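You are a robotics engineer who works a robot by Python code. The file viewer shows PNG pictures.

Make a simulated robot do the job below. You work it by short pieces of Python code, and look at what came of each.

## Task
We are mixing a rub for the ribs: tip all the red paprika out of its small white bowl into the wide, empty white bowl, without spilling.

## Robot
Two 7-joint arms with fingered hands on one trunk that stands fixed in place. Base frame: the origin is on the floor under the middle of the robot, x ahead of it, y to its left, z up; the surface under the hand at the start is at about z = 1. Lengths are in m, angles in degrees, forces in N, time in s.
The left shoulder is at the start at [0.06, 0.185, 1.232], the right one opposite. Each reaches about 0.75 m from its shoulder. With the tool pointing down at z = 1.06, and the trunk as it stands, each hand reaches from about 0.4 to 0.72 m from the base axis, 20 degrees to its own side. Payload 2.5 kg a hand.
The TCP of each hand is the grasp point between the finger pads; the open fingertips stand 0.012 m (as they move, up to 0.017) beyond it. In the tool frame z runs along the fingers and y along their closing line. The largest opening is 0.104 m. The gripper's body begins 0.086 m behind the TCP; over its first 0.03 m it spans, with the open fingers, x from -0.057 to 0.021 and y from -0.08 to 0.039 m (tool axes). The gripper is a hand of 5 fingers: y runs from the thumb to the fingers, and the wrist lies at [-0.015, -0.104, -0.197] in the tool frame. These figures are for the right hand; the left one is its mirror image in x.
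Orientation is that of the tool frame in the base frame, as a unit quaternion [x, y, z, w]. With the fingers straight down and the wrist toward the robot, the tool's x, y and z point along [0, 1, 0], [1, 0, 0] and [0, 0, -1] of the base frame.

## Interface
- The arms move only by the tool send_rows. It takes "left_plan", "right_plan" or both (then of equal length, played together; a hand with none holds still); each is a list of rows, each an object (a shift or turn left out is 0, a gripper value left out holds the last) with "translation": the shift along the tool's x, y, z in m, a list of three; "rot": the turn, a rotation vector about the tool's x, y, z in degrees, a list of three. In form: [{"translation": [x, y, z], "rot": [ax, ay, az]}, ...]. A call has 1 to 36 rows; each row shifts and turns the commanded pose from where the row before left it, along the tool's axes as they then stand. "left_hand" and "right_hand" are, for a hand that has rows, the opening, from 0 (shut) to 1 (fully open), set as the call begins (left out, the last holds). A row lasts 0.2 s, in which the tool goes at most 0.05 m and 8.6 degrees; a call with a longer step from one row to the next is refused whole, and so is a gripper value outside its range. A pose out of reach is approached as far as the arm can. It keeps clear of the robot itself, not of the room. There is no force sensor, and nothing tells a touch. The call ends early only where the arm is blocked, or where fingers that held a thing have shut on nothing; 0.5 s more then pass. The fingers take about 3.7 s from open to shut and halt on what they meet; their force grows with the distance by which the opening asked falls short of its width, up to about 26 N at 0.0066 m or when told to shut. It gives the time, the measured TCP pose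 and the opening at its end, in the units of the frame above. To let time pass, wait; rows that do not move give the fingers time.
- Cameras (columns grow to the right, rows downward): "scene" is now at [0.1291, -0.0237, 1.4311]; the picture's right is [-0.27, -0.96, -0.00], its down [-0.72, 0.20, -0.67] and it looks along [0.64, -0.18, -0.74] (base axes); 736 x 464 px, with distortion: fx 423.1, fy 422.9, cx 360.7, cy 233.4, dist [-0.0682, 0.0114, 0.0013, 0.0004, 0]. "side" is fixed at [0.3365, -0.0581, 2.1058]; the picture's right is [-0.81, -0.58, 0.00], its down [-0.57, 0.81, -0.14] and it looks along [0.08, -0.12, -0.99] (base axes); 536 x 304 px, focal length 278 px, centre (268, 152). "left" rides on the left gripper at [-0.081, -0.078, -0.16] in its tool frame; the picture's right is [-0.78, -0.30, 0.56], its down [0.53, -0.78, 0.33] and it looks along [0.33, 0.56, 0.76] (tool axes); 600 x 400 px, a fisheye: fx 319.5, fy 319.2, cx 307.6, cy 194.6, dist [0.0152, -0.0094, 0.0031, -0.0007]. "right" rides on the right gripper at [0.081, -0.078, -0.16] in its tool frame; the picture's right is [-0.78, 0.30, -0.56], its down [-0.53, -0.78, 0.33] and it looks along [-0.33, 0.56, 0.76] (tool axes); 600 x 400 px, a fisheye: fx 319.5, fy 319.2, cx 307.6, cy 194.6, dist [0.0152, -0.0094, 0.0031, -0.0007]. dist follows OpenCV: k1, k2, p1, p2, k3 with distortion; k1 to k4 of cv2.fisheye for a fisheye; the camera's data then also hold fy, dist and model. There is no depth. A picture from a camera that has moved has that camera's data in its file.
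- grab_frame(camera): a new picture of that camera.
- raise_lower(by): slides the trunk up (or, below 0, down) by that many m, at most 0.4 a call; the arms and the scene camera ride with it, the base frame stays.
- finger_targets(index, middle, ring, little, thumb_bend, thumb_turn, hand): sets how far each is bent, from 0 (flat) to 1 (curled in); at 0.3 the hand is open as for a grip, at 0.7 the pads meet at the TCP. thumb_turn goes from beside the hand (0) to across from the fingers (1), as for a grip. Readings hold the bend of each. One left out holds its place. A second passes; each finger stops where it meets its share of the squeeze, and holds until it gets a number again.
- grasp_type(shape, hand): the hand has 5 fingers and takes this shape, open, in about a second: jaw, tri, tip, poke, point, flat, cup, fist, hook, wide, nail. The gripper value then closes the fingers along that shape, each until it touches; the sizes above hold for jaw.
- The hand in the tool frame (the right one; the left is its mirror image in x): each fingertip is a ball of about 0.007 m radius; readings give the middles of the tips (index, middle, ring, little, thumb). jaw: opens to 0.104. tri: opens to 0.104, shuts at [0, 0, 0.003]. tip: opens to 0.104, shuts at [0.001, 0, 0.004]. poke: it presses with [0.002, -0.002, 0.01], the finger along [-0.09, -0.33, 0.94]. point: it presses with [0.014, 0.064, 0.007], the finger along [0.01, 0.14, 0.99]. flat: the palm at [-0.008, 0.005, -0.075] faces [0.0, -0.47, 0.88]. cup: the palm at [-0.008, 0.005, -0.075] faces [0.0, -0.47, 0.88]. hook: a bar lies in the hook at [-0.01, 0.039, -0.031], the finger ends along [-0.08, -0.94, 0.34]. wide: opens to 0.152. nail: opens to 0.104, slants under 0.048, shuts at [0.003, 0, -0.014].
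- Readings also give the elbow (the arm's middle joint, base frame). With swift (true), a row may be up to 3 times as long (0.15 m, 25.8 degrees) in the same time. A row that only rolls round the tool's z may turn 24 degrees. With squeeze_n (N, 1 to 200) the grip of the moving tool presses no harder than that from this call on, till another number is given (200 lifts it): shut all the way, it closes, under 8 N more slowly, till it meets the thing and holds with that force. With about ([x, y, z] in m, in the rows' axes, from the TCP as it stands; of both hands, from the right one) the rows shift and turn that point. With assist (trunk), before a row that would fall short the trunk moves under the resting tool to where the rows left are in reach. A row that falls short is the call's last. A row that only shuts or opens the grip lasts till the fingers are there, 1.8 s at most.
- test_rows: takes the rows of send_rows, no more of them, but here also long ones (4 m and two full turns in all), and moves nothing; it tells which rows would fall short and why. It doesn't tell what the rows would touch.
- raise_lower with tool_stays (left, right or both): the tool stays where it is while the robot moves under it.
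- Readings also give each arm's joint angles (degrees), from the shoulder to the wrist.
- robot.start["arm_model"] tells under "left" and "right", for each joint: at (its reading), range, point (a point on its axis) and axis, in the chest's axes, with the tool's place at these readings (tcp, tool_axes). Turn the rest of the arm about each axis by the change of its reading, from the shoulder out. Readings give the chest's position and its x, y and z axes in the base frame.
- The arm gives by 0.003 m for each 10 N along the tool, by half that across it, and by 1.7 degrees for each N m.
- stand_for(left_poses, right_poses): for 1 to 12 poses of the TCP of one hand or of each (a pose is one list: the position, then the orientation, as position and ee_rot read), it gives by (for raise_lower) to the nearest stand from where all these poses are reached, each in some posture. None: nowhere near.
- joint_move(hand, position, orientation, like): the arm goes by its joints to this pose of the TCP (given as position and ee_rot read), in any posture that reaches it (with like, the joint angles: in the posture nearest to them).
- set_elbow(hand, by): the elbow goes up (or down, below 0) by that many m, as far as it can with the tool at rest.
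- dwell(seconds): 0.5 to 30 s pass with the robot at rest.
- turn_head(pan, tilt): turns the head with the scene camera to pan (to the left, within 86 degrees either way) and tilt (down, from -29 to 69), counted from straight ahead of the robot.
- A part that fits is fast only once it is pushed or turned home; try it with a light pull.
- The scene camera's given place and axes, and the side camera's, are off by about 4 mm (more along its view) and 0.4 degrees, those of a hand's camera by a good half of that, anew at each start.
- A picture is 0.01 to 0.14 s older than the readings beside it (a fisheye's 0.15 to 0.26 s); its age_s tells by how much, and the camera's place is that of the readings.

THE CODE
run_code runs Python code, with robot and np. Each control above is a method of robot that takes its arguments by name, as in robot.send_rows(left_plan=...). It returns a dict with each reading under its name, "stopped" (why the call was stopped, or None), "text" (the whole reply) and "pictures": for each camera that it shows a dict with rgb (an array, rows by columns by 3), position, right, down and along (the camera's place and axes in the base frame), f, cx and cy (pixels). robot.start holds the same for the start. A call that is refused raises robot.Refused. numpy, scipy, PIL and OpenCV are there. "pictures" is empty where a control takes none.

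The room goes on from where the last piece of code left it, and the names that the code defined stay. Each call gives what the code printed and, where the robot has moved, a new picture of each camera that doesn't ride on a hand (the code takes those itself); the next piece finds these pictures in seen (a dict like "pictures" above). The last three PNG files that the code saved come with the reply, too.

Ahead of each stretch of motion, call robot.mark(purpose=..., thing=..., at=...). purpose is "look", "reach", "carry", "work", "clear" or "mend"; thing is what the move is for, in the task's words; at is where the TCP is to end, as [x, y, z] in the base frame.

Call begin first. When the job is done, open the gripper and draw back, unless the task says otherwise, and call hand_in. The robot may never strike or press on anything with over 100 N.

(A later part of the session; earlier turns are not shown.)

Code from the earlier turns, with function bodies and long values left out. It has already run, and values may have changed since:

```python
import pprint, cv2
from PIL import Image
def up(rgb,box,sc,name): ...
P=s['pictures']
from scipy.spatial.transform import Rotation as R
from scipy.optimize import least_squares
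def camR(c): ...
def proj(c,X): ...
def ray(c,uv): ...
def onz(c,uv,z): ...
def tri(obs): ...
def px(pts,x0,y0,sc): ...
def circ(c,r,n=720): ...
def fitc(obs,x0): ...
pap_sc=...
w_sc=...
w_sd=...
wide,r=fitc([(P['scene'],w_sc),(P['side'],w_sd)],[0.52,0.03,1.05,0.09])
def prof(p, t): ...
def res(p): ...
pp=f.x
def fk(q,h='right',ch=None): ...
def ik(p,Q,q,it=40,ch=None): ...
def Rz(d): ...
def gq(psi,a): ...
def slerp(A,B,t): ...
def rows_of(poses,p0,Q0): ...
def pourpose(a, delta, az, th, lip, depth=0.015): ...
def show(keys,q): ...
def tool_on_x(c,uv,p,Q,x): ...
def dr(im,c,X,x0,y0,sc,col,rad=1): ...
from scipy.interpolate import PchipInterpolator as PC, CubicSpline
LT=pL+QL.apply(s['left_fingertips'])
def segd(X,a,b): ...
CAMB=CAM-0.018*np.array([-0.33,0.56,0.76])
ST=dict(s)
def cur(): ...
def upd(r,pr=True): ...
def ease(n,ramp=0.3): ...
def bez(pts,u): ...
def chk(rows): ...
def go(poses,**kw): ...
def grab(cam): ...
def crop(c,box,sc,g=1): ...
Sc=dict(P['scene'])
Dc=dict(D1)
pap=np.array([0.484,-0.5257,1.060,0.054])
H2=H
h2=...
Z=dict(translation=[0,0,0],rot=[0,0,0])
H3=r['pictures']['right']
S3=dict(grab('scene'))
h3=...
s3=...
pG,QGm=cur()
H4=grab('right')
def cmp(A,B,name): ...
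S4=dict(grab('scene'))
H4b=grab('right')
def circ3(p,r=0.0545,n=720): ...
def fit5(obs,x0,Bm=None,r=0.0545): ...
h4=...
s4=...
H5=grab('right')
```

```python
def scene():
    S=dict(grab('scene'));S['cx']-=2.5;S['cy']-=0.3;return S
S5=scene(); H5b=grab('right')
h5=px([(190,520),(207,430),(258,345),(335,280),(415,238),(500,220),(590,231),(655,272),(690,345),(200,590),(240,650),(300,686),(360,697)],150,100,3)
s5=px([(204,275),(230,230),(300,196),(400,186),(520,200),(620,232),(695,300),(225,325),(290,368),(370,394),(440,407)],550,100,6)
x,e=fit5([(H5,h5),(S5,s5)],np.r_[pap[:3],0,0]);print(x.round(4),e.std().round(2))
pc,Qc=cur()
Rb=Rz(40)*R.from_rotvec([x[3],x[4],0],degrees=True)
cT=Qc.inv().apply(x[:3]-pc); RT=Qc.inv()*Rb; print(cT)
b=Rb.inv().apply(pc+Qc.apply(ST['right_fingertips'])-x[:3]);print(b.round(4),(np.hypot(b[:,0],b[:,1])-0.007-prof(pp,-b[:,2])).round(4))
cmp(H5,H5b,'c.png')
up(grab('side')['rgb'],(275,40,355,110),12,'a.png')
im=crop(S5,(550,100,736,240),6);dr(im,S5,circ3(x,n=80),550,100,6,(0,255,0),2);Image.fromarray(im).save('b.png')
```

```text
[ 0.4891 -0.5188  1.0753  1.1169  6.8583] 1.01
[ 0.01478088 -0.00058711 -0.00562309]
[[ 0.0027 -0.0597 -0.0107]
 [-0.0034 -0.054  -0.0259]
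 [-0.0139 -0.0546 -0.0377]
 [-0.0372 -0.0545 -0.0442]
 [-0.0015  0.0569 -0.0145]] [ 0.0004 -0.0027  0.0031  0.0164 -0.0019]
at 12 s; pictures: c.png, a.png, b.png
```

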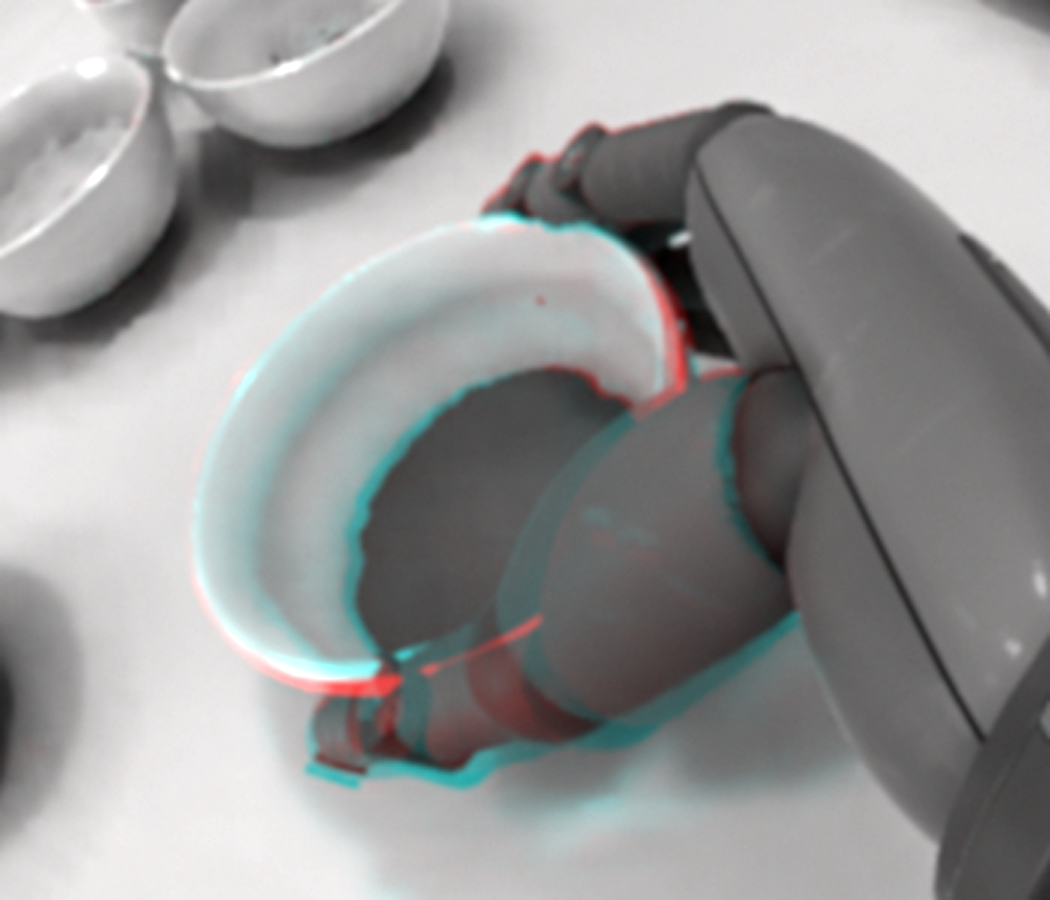

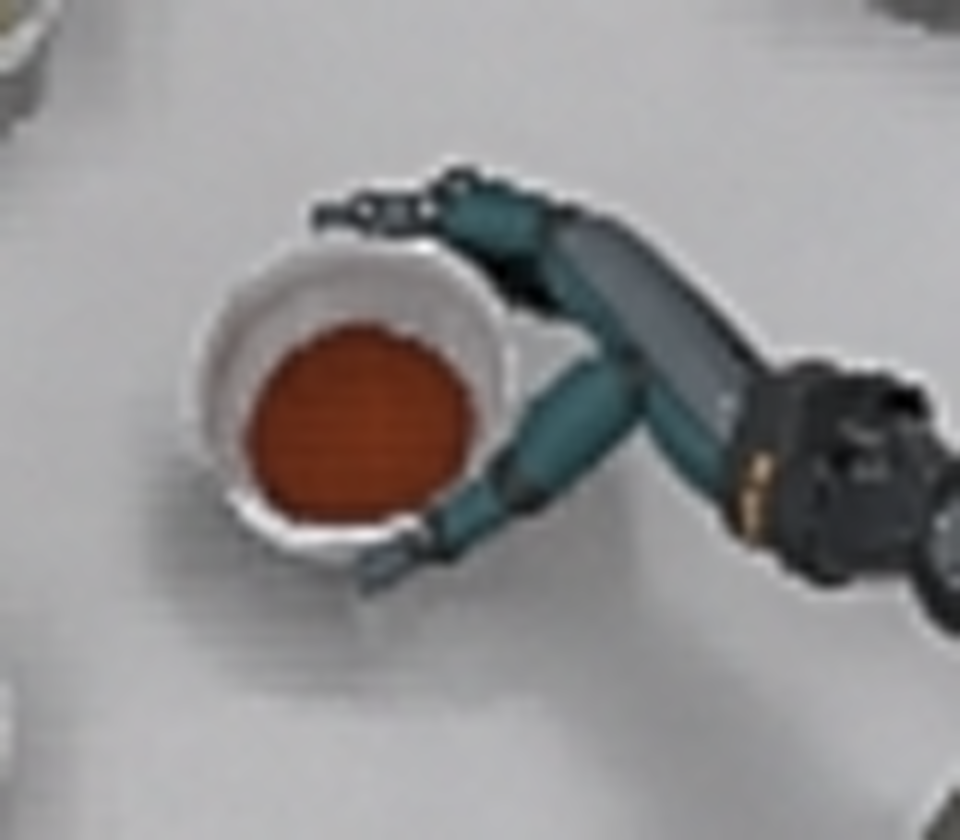

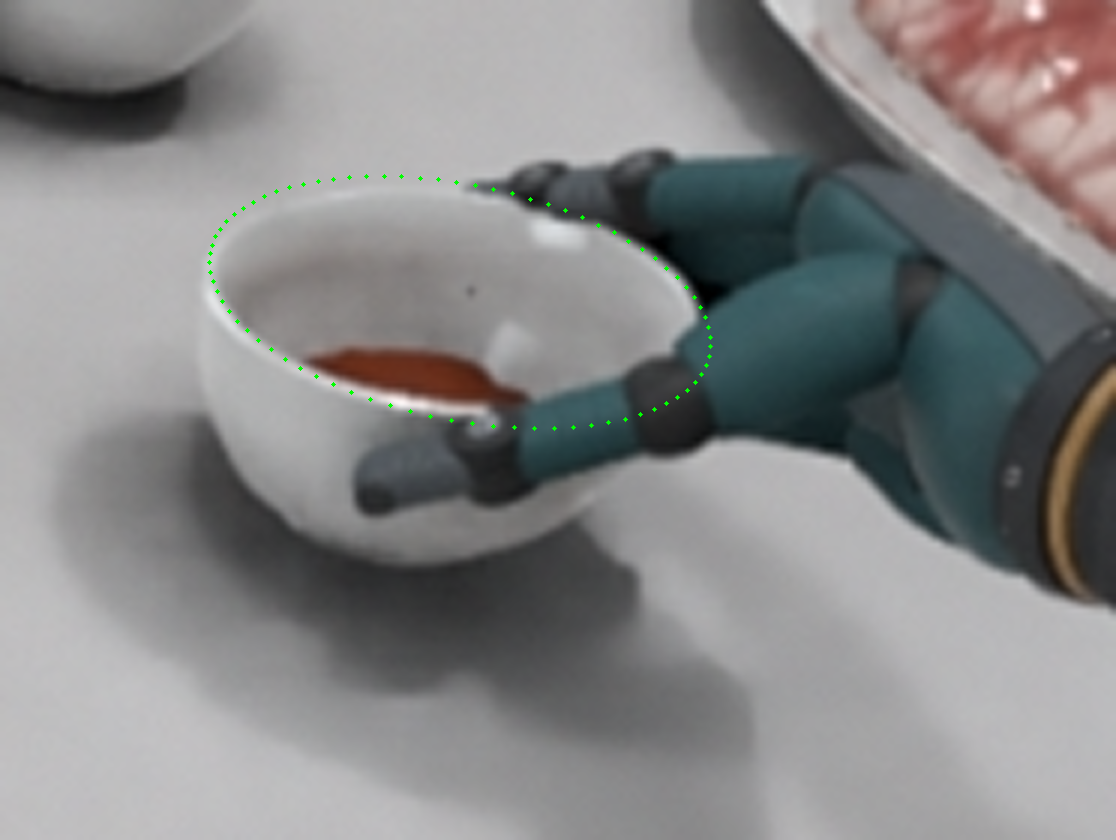

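```python
S6=scene(); H6=grab('right')
up(H6['rgb'],(150,100,500,400),3,'a.png')
up(S6['rgb'],(550,100,736,240),6,'b.png')
cmp(H5b,H6,'c.png')
print(robot.test_rows(right_plan=[Z])['text'])
print((pc+Qc.apply(ST['right_fingertips'])).round(3))
```

```text
every row is in reach
right fingertips at the last pose, as now bent (base frame): [[0.53, -0.564, 1.065], [0.52, -0.565, 1.048], [0.509, -0.572, 1.038], [0.492, -0.587, 1.035], [0.451, -0.477, 1.058]]
[[ 0.528 -0.563  1.063]
 [ 0.518 -0.564  1.049]
 [ 0.51  -0.572  1.039]
 [ 0.491 -0.587  1.035]
 [ 0.45  -0.477  1.062]]
at 12 s; pictures: scene, side, a.png, b.png, c.png
```

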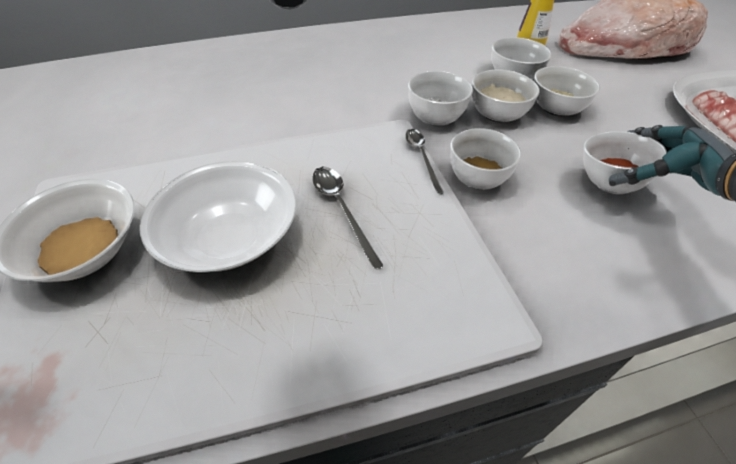

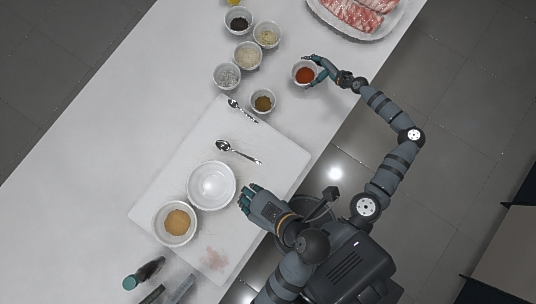

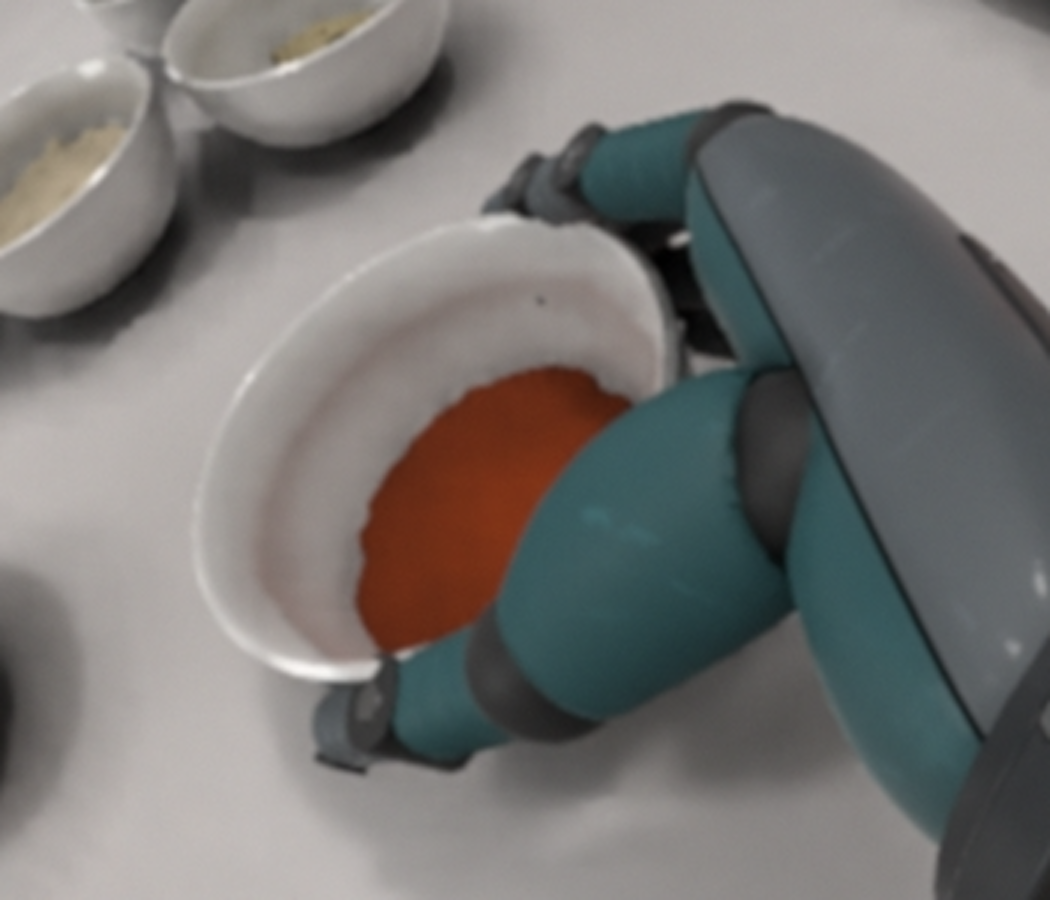

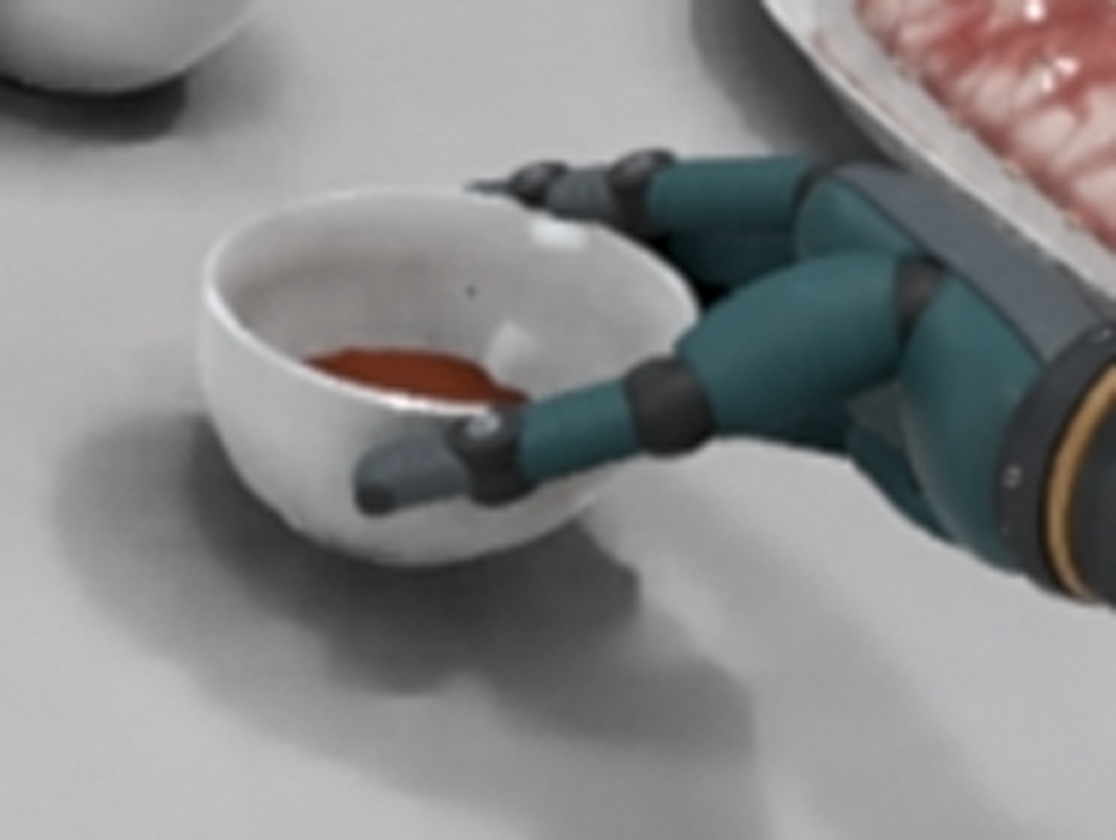

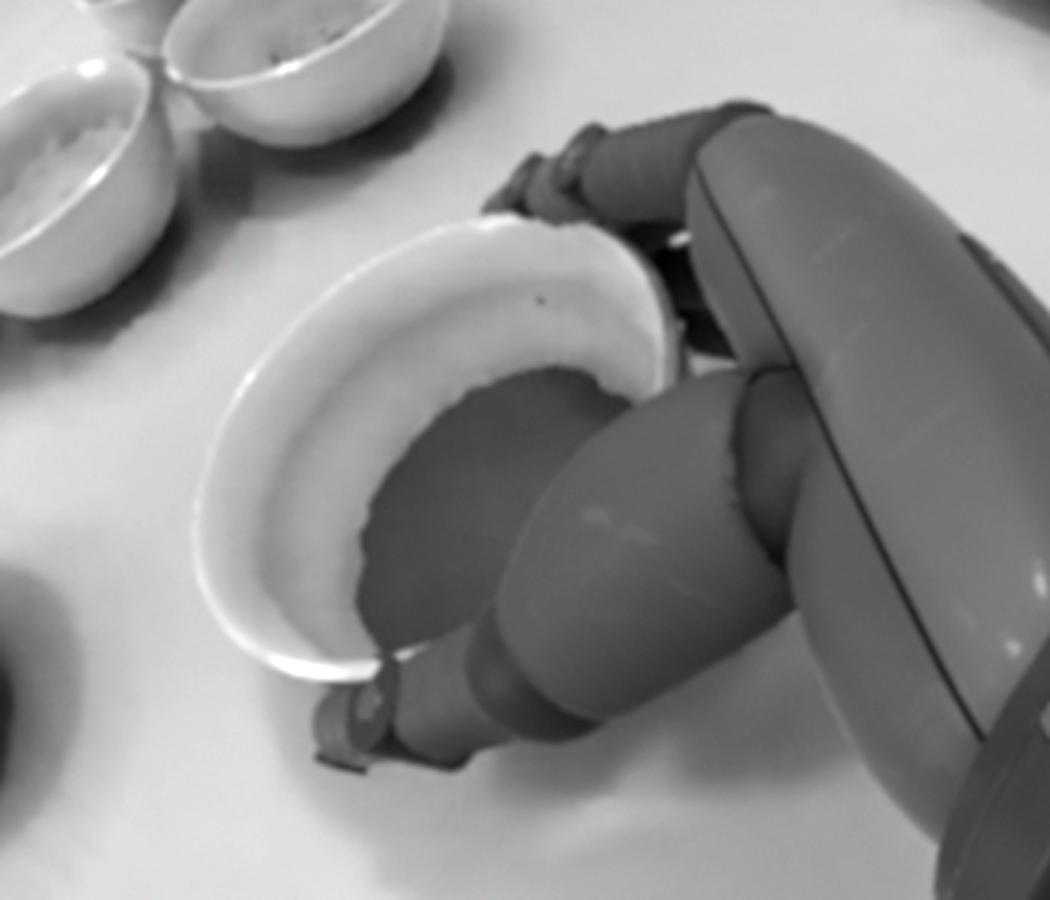

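```python
h6=px([(192,530),(207,445),(243,375),(320,292),(410,240),(500,213),(590,224),(643,262),(668,330),(667,385),(200,595),(235,645),(290,676),(350,682)],150,100,3)
s6=px([(203,280),(228,232),(300,196),(400,185),(510,198),(620,231),(670,262),(697,305),(222,328),(285,372),(370,402),(450,416)],550,100,6)
x,e=fit5([(H6,h6),(S6,s6)],np.r_[pap[:3],0,0]);print(x.round(4),e.round(1))
pc,Qc=cur()
Rb=Rz(40)*R.from_rotvec([x[3],x[4],0],degrees=True)
cT=Qc.inv().apply(x[:3]-pc); RT=Qc.inv()*Rb; print(cT)
tips=np.array([[0.53, -0.564, 1.065], [0.52, -0.565, 1.048], [0.509, -0.572, 1.038], [0.492, -0.587, 1.035], [0.451, -0.477, 1.058]])
b=Rb.inv().apply(tips-x[:3]);print(b.round(4),(np.hypot(b[:,0],b[:,1])-0.007-prof(pp,-b[:,2])).round(4))
def tool_of(c,Rb):
    Q=Rb*RT.inv(); return np.array(c)-Q.apply(cT),Q
def pourb(dl,az,th,lip):
    B=Rz(az)*R.from_euler('y',th,degrees=True)
    return np.array(lip)-B.apply([0.054,0,0]),B*Rz(-dl)
# wide bowl again with the corrected cameras
w_r=px([(124,100),(140,55),(180,27),(235,19),(290,37),(322,72),(328,105),(310,140),(270,164),(220,172),(170,162),(137,135)],0,0,2)
w_l=px([(598,440),(612,385),(655,343),(705,329),(750,342),(775,385),(779,425),(765,470),(725,510),(675,525),(630,512),(605,480)],0,0,2)
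for obs in ([(Sc,w_sc),(Dc,w_sd)],[(Sc,w_sc),(Dc,w_sd),(P['right'],w_r),(P['left'],w_l)]):
    w,e=fitc(obs,wide);print(w.round(4),e.std())
wide2=w
```

```text
[ 0.4922 -0.5178  1.0751  1.0855 10.8882] [ 0.4 -0.7 -1.1 -1.   0.2 -0.5 -0.8 -1.3  0.2  0.9 -0.5 -0.2 -0.2  0.4
  1.2  2.3  1.7  1.5  1.5  0.6  0.1  0.5 -0.4 -0.7 -0.7 -0.7]
[ 0.01626631  0.00066707 -0.00301544]
[[ 0.0011 -0.0599 -0.0089]
 [-0.0039 -0.0545 -0.0272]
 [-0.0147 -0.053  -0.0395]
 [-0.0363 -0.0537 -0.0468]
 [-0.0019  0.0574 -0.0188]] [ 0.0002 -0.0018  0.0027  0.0174 -0.0006]
[0.523  0.0413 1.0704 0.0932] 0.7424451040052426
[0.5216 0.0408 1.0724 0.0931] 1.039853756456484
at 12 s; pictures: none, as the robot has not moved
```

```python
W=np.array([0.522,0.041,1.072]); DL=17
TH=[0,25,50,75,95,115,140]
fz=PC(TH,[1.148,1.122,1.098,1.082,1.078,1.080,1.088])
fo=PC(TH,[-0.06,-0.035,-0.022,-0.016,-0.014,-0.012,-0.010])
faz=PC([0,140],[100,141])
def pour_state(th):
    az=float(faz(th)); d=np.array([np.cos(np.radians(az)),np.sin(np.radians(az))])
    return pourb(DL,az,th,np.r_[W[:2]+fo(th)*d,fz(th)])
SB=np.concatenate([circ([0,0,-t],prof(pp,t),48) for t in np.arange(0,0.058,0.004)])
FT=Qc.inv().apply(tips-pc)
wr=circ(W,0.089,120)
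def clear(c,Rb_):
    X=c+Rb_.apply(SB); p,Q=tool_of(c,Rb_); T=p+Q.apply(FT)
    f=lambda A,B: np.linalg.norm(A[:,None]-B[None],axis=2).min()
    return f(X,wr)-0.005,f(T,wr)-0.012,min(f(X,circ([0.56,-0.335,1.06],0.052,60)),f(T,circ([0.56,-0.335,1.06],0.052,60))-0.007),(p+Q.apply(CAMB))[2]-0.027-1.013
c0,Rb0=x[:3].copy(),Rb
c1,Rb1=pour_state(0); c1b=pour_state(3)[0]; tg=(c1b-c1)/np.linalg.norm(c1b-c1)
def sm(u): u=np.clip(u,0,1); return u*u*(3-2*u)
def carry(u):
    c=bez([c0,c0+[-0.005,0,0.13],[0.49,-0.42,1.165],c1-0.12*np.array([tg[0],tg[1],0]),c1],u)
    yaw=40+(100-DL-40)*np.clip((c[1]-c0[1])/(c1[1]-c0[1]),0,1)
    return c,Rz(yaw)*R.from_rotvec(np.array([x[3],x[4],0])*(1-sm(u/0.4)),degrees=True)
def retime(states,v,w,ramp=0.25,n=None):
    P_=[tool_of(*s_) for s_ in states]
    ds=[np.hypot(np.linalg.norm(b[0]-a[0])/v,np.degrees((b[1]*a[1].inv()).magnitude())/w) for a,b in zip(P_,P_[1:])]
    S_=np.r_[0,np.cumsum(ds)]; n=n or int(np.ceil(S_[-1]/(1-0.727*ramp)))
    out=[]
    for u in ease(n,ramp):
        k=np.interp(u*S_[-1],S_,np.arange(len(S_))); i=min(int(k),len(P_)-2); f=k-i
        out.append((P_[i][0]+(P_[i+1][0]-P_[i][0])*f,slerp(P_[i][1],P_[i+1][1],f)))
    return out
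states=[carry(u) for u in np.linspace(0,1,80)]+[pour_state(t) for t in np.linspace(1,45,45)]
A=retime(states,0.032,4.5,0.2)
Bp=retime([pour_state(t) for t in np.linspace(45,140,96)],0.03,8,0.05)
q=np.array(ST['right_joint angles'])
for p,Q in A+Bp:
    q,e=ik(p,Q,q); pts=fk(q)[2]; c=p+Q.apply(cT); Rr=Q*RT
    print(c.round(3),'tilt %5.1f'%np.degrees(np.arccos(Rr.apply([0,0,1])[2])),np.round(clear(c,Rr),3),'L %.3f'%(segd(LT,pts[3],pts[5])-0.052),q.round(0))
chk(rows_of(A,pc,Qc))
print(robot.test_rows(right_plan=rows_of(A[1::2]+Bp,pc,Qc))['text'])
```

```text
[ 0.492 -0.518  1.079] tilt  10.9 [0.412 0.422 0.09  0.195] L 0.437 [ 71.  94. -88.  77. 144. -18.  13.]
[ 0.492 -0.517  1.089] tilt  10.8 [0.412 0.421 0.092 0.205] L 0.438 [ 71.  95. -85.  78. 140. -19.  17.]
[ 0.491 -0.515  1.105] tilt  10.1 [0.41  0.42  0.095 0.22 ] L 0.439 [ 71.  96. -83.  79. 135. -21.  22.]
[ 0.491 -0.509  1.124] tilt   8.6 [0.406 0.415 0.095 0.235] L 0.439 [ 71.  97. -81.  80. 133. -22.  24.]
[ 0.49  -0.498  1.14 ] tilt   6.3 [0.397 0.406 0.091 0.247] L 0.439 [ 72.  98. -80.  83. 135. -23.  25.]
[ 0.491 -0.481  1.152] tilt   3.6 [0.383 0.392 0.083 0.253] L 0.438 [ 74.  99. -81.  86. 138. -22.  23.]
[ 0.492 -0.46   1.159] tilt   1.4 [0.363 0.373 0.073 0.255] L 0.435 [ 75.  99. -82.  89. 140. -20.  22.]
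[ 0.493 -0.435  1.163] tilt   0.2 [0.339 0.351 0.061 0.256] L 0.429 [ 75.  99. -82.  93. 141. -19.  22.]
code23:39: RuntimeWarning: invalid value encountered in arccos
  print(c.round(3),'tilt %5.1f'%np.degrees(np.arccos(Rr.apply([0,0,1])[2])),np.round(clear(c,Rr),3),'L %.3f'%(segd(LT,pts[3],pts[5])-0.052),q.round(0))
[ 0.495 -0.409  1.165] tilt   nan [0.314 0.328 0.052 0.257] L 0.419 [ 74.  99. -80.  96. 138. -18.  25.]
[ 0.497 -0.382  1.164] tilt   0.0 [0.288 0.305 0.048 0.257] L 0.408 [ 72.  98. -78.  99. 135. -17.  28.]
[ 0.5   -0.356  1.163] tilt   0.0 [0.262 0.281 0.047 0.256] L 0.396 [ 70.  97. -76. 102. 130. -16.  32.]
[ 0.502 -0.33   1.162] tilt   nan [0.236 0.258 0.046 0.255] L 0.382 [ 69.  95. -75. 104. 125. -15.  37.]
[ 0.505 -0.303  1.16 ] tilt   0.0 [0.21  0.234 0.044 0.253] L 0.365 [ 67.  93. -73. 106. 119. -14.  43.]
[ 0.508 -0.277  1.158] tilt   nan [0.184 0.211 0.042 0.251] L 0.349 [ 67.  90. -72. 108. 112. -14.  50.]
[ 0.511 -0.251  1.156] tilt   0.0 [0.159 0.188 0.044 0.249] L 0.333 [ 67.  87. -72. 109. 104. -15.  56.]
[ 0.515 -0.225  1.155] tilt   0.0 [0.133 0.165 0.041 0.247] L 0.316 [ 67.  84. -72. 110.  98. -15.  62.]
[ 0.518 -0.199  1.153] tilt   nan [0.108 0.142 0.049 0.245] L 0.300 [ 68.  80. -72. 110.  92. -16.  67.]
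[ 0.522 -0.173  1.151] tilt   0.0 [0.084 0.12  0.068 0.244] L 0.285 [ 69.  77. -73. 109.  88. -17.  71.]
[ 0.526 -0.147  1.15 ] tilt   0.0 [0.06  0.099 0.091 0.243] L 0.269 [ 70.  72. -73. 109.  84. -18.  73.]
[ 0.531 -0.12   1.149] tilt   0.0 [0.039 0.079 0.117 0.242] L 0.255 [ 70.  68. -73. 107.  82. -19.  74.]
[ 0.536 -0.094  1.148] tilt   nan [0.022 0.062 0.144 0.241] L 0.240 [ 71.  63. -73. 105.  81. -20.  74.]
[ 0.542 -0.071  1.148] tilt   0.4 [0.015 0.05  0.17  0.241] L 0.227 [ 72.  58. -74. 103.  82. -21.  73.]
[ 0.543 -0.065  1.147] tilt   4.7 [0.013 0.047 0.174 0.247] L 0.216 [ 74.  57. -74. 102.  81. -25.  71.]
[ 0.544 -0.059  1.147] tilt   8.9 [0.011 0.045 0.179 0.253] L 0.204 [ 76.  55. -75. 101.  80. -29.  70.]
[ 0.545 -0.054  1.146] tilt  13.2 [0.009 0.043 0.185 0.257] L 0.192 [ 79.  54. -75. 101.  78. -32.  68.]
[ 0.546 -0.048  1.146] tilt  17.5 [0.008 0.041 0.19  0.261] L 0.180 [ 81.  52. -76. 100.  77. -35.  67.]
[ 0.547 -0.043  1.145] tilt  21.7 [0.007 0.039 0.194 0.263] L 0.167 [ 83.  50. -77. 100.  76. -38.  66.]
[ 0.547 -0.038  1.145] tilt  26.0 [0.007 0.038 0.198 0.265] L 0.155 [ 84.  49. -78.  99.  74. -40.  64.]
[ 0.547 -0.033  1.144] tilt  30.2 [0.006 0.036 0.202 0.266] L 0.143 [ 86.  47. -78.  99.  73. -43.  63.]
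[ 0.547 -0.028  1.143] tilt  34.3 [0.006 0.035 0.206 0.266] L 0.132 [ 88.  45. -79.  98.  71. -45.  62.]
[ 0.547 -0.024  1.142] tilt  37.9 [0.006 0.034 0.21  0.265] L 0.122 [ 89.  44. -80.  98.  70. -47.  61.]
[ 0.547 -0.021  1.141] tilt  40.9 [0.006 0.033 0.212 0.263] L 0.114 [ 90.  42. -81.  98.  69. -49.  60.]
[ 0.547 -0.018  1.141] tilt  43.1 [0.006 0.033 0.215 0.262] L 0.108 [ 91.  41. -81.  98.  68. -50.  59.]
[ 0.546 -0.017  1.14 ] tilt  44.5 [0.006 0.033 0.216 0.261] L 0.104 [ 91.  41. -82.  98.  67. -50.  59.]
[ 0.546 -0.016  1.14 ] tilt  45.0 [0.006 0.033 0.217 0.261] L 0.103 [ 92.  41. -82.  98.  67. -51.  59.]
[ 0.546 -0.01   1.139] tilt  50.3 [0.007 0.032 0.222 0.257] L 0.089 [ 93.  39. -83.  98.  65. -53.  57.]
[ 0.544 -0.003  1.138] tilt  57.4 [0.009 0.032 0.229 0.249] L 0.073 [ 95.  36. -85.  98.  62. -56.  56.]
[0.542 0.005 1.136] tilt  64.4 [0.012 0.032 0.235 0.238] L 0.060 [ 97.  33. -87.  99.  58. -59.  54.]
[0.539 0.012 1.135] tilt  71.5 [0.016 0.033 0.242 0.226] L 0.051 [ 99.  30. -89. 100.  55. -61.  53.]
[0.536 0.019 1.134] tilt  78.5 [0.021 0.036 0.249 0.213] L 0.048 [101.  27. -91. 101.  51. -64.  52.]
[0.533 0.025 1.133] tilt  85.6 [0.026 0.038 0.255 0.197] L 0.050 [102.  25. -93. 103.  47. -66.  51.]
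[0.529 0.032 1.132] tilt  92.6 [0.031 0.04  0.262 0.18 ] L 0.057 [103.  22. -95. 104.  43. -69.  50.]
[0.525 0.037 1.131] tilt  99.6 [0.037 0.043 0.268 0.162] L 0.066 [104.  20. -97. 106.  39. -71.  50.]
[0.52  0.043 1.131] tilt 106.6 [0.043 0.046 0.274 0.143] L 0.076 [ 105.   17. -100.  108.   35.  -74.   49.]
[0.515 0.048 1.129] tilt 113.6 [0.048 0.048 0.28  0.123] L 0.085 [ 106.   14. -103.  110.   30.  -77.   48.]
[0.511 0.052 1.128] tilt 120.6 [0.048 0.05  0.285 0.101] L 0.093 [ 107.   12. -106.  111.   26.  -80.   48.]
[0.506 0.056 1.126] tilt 127.7 [0.048 0.051 0.29  0.08 ] L 0.097 [ 107.    9. -109.  113.   21.  -83.   47.]
[0.501 0.059 1.124] tilt 134.7 [0.048 0.052 0.293 0.058] L 0.101 [ 107.    7. -113.  114.   15.  -86.   47.]
[0.498 0.061 1.123] tilt 140.0 [0.047 0.053 0.296 0.042] L 0.104 [ 108.    5. -116.  115.   11.  -88.   46.]
max step 0.0265 4.45 35
every row is in reach
right fingertips at the last pose, as now bent (base frame): [[0.528, 0.11, 1.14], [0.531, 0.098, 1.155], [0.529, 0.095, 1.172], [0.516, 0.097, 1.191], [0.481, 0.003, 1.127]]
at 12 s; pictures: scene, side
```

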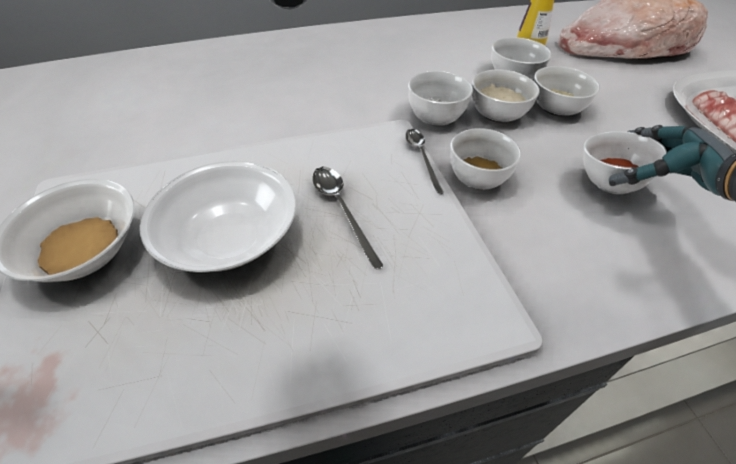

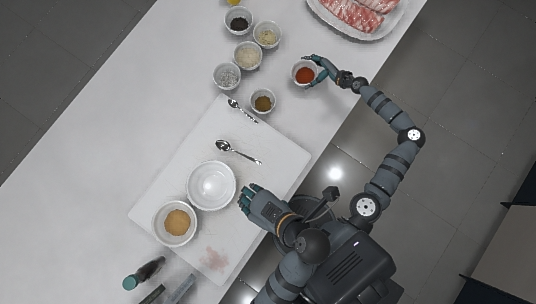

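```python
fz=PC(TH,[1.158,1.133,1.108,1.086,1.078,1.079,1.086])
fo=PC(TH,[-0.05,-0.028,-0.018,-0.015,-0.014,-0.012,-0.010])
c1,Rb1=pour_state(25); tg=pour_state(27)[0]-c1; tg/=np.linalg.norm(tg)
def carry(u):
    c=bez([c0,c0+[-0.005,0,0.13],[0.49,-0.42,1.16],c1-0.12*np.array([tg[0],tg[1],-0.03]),c1],u)
    f=np.clip((c[1]-c0[1])/(c1[1]-c0[1]),0,1); az=40+DL+(float(faz(25))-DL-40)*f
    th=25*np.clip((f-0.7)/0.3,0,1)**2
    return c,Rz(az)*R.from_euler('y',th,degrees=True)*Rz(-DL)*R.from_rotvec(np.array([x[3],x[4],0])*(1-sm(u/0.4)),degrees=True)
A=retime([carry(u) for u in np.linspace(0,1,120)],0.034,5,0.22)
print(np.min([clear(p+Q.apply(cT),Q*RT) for p,Q in A],0).round(3),np.min([clear(*pour_state(t)) for t in range(25,141,5)],0).round(3))
t=robot.test_rows(right_plan=rows_of(A,*cur()))['text'];print(t)
assert 'every row is in reach' in t and np.min([clear(p+Q.apply(cT),Q*RT) for p,Q in A])>0.012
robot.mark(purpose='carry',thing='small white bowl of red paprika',at=[float(v) for v in A[-1][0].round(3)])
r=go(A)
def look(box=(100,40,400,300),sc=4):
    H=grab('right');S=scene();L=grab('left');p,Q=cur(); X=p+Q.apply(cT)+(Q*RT).apply(circ([0,0,0],0.0545,40))
    im=crop(H,(0,0,600,400),2);dr(im,H,X,0,0,2,(0,255,0),1);dr(im,H,circ(W,0.093,60),0,0,2,(0,0,255),1);Image.fromarray(im).save('a.png')
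    im=crop(S,box,sc);dr(im,S,X,box[0],box[1],sc,(0,255,0),1);Image.fromarray(im).save('b.png')
    up(L['rgb'],(200,60,560,400),3,'c.png')
    return H,S,L
H7,S7,L7=look()
```

```text
[0.017 0.048 0.047 0.196] [0.018 0.038 0.207 0.04 ]
every row is in reach
right fingertips at the last pose, as now bent (base frame): [[0.605, -0.034, 1.153], [0.602, -0.045, 1.138], [0.602, -0.06, 1.131], [0.603, -0.084, 1.134], [0.49, -0.044, 1.132]]
max step 0.0278 4.32 26
{'t': 17.3, 'stopped': None, 'right_position': [0.5465, -0.0422, 1.1426], 'right_ee_rot': [0.627, 0.689, 0.294, -0.211], 'right_grip_width': 0.0972, 'right_bend': [0.32, 0.34, 0.35, 0.36, 0.38, 0.97], 'right_fingertips': [[0.0059, 0.057, 0.0012], [-0.0105, 0.0535, 0.0043], [-0.0258, 0.0533, 0.0005], [-0.0426, 0.0531, -0.017], [-0.0003, -0.0559, 0.002]], 'right_joint angles': [90.2, 48.7, -83.4, 100.4, 75.2, -38.4, 68.2], 'right_elbow': [0.2536, -0.3749, 1.2382], 'chest position': [0.0055, -0.0014, 1.233]}
at 17 s; pictures: scene, side, a.png, b.png, c.png
```

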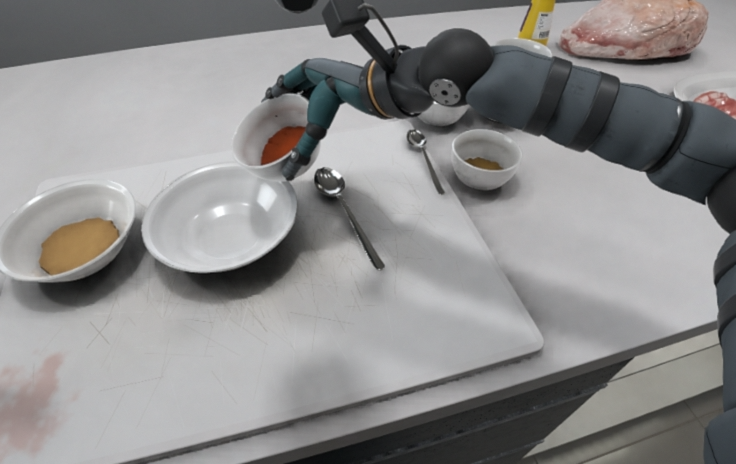

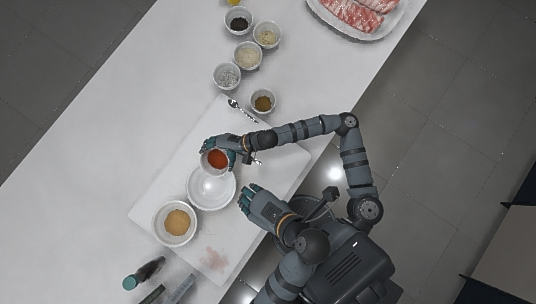

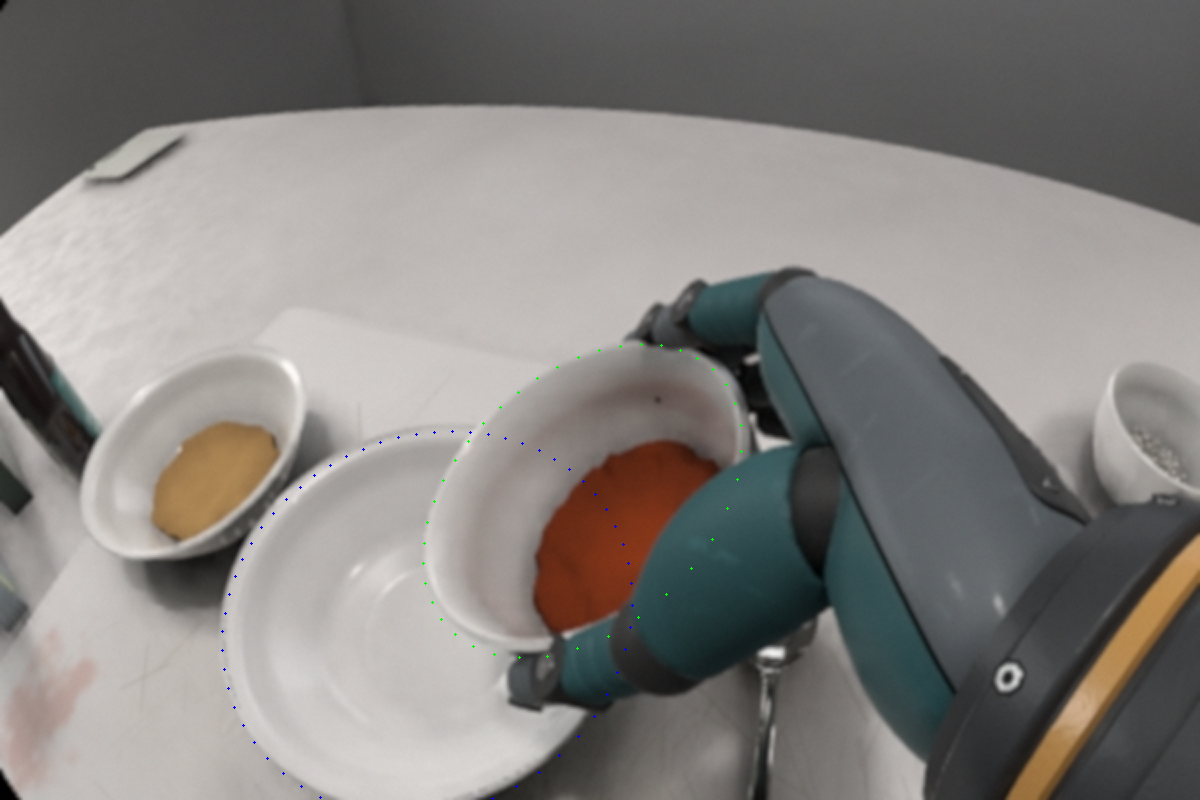

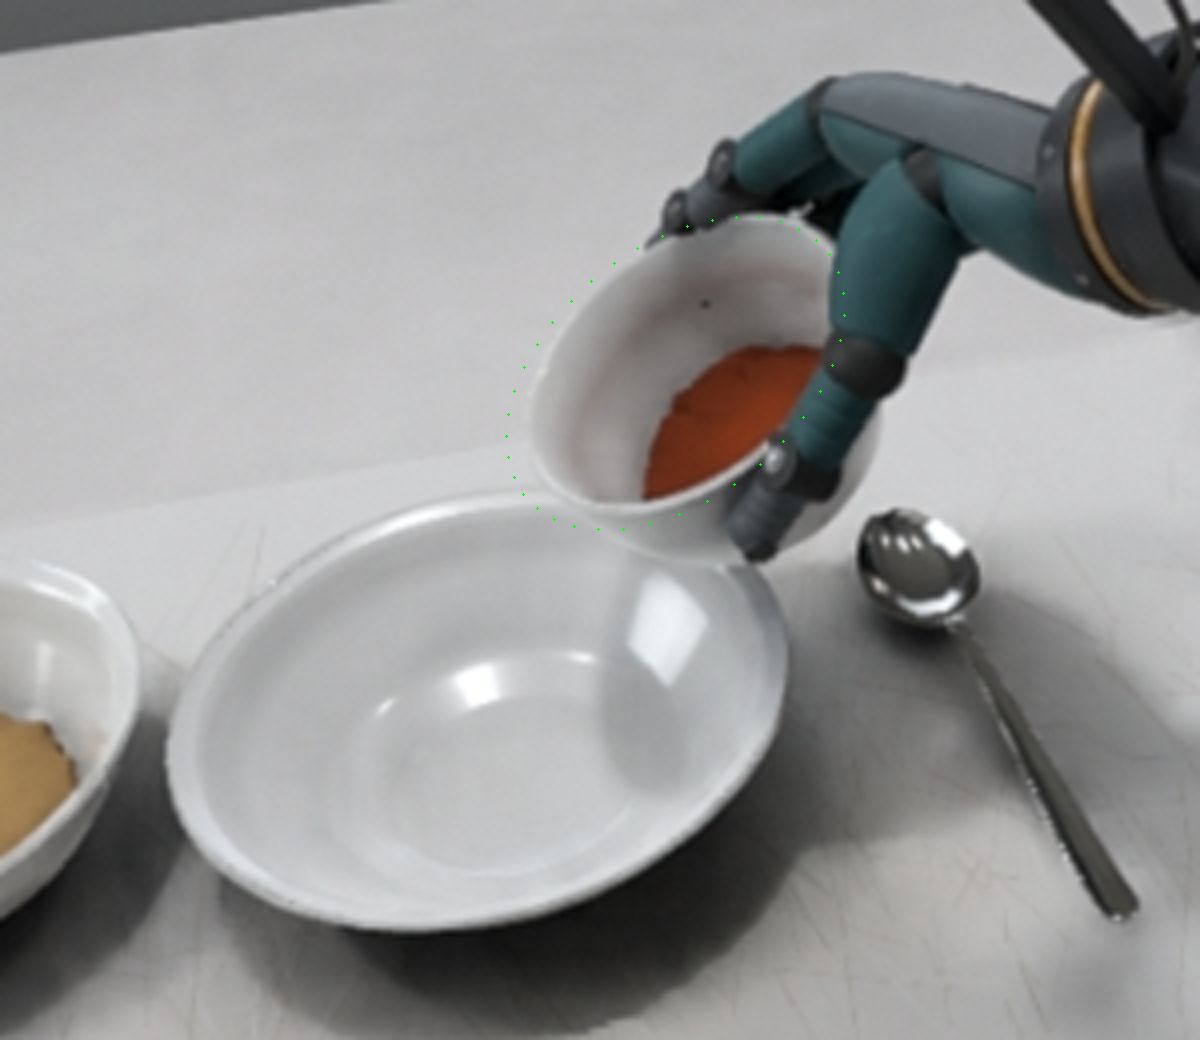

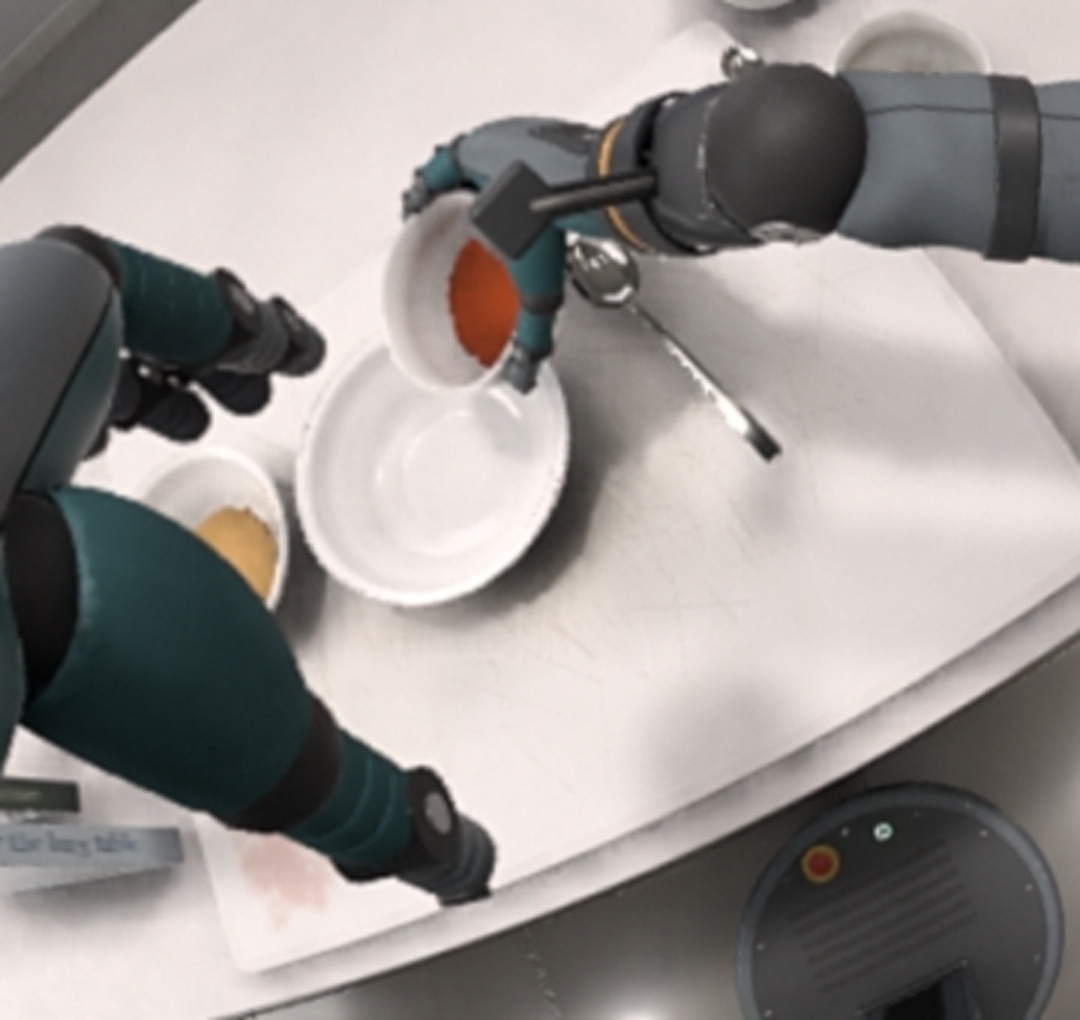

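```python
H7=grab('right');S7=scene()
cmp(H6,H7,'c.png')
up(H7['rgb'],(150,100,500,400),3,'a.png')
up(S7['rgb'],(215,70,345,200),8,'b.png')
```

```text
at 17 s; pictures: c.png, a.png, b.png
```

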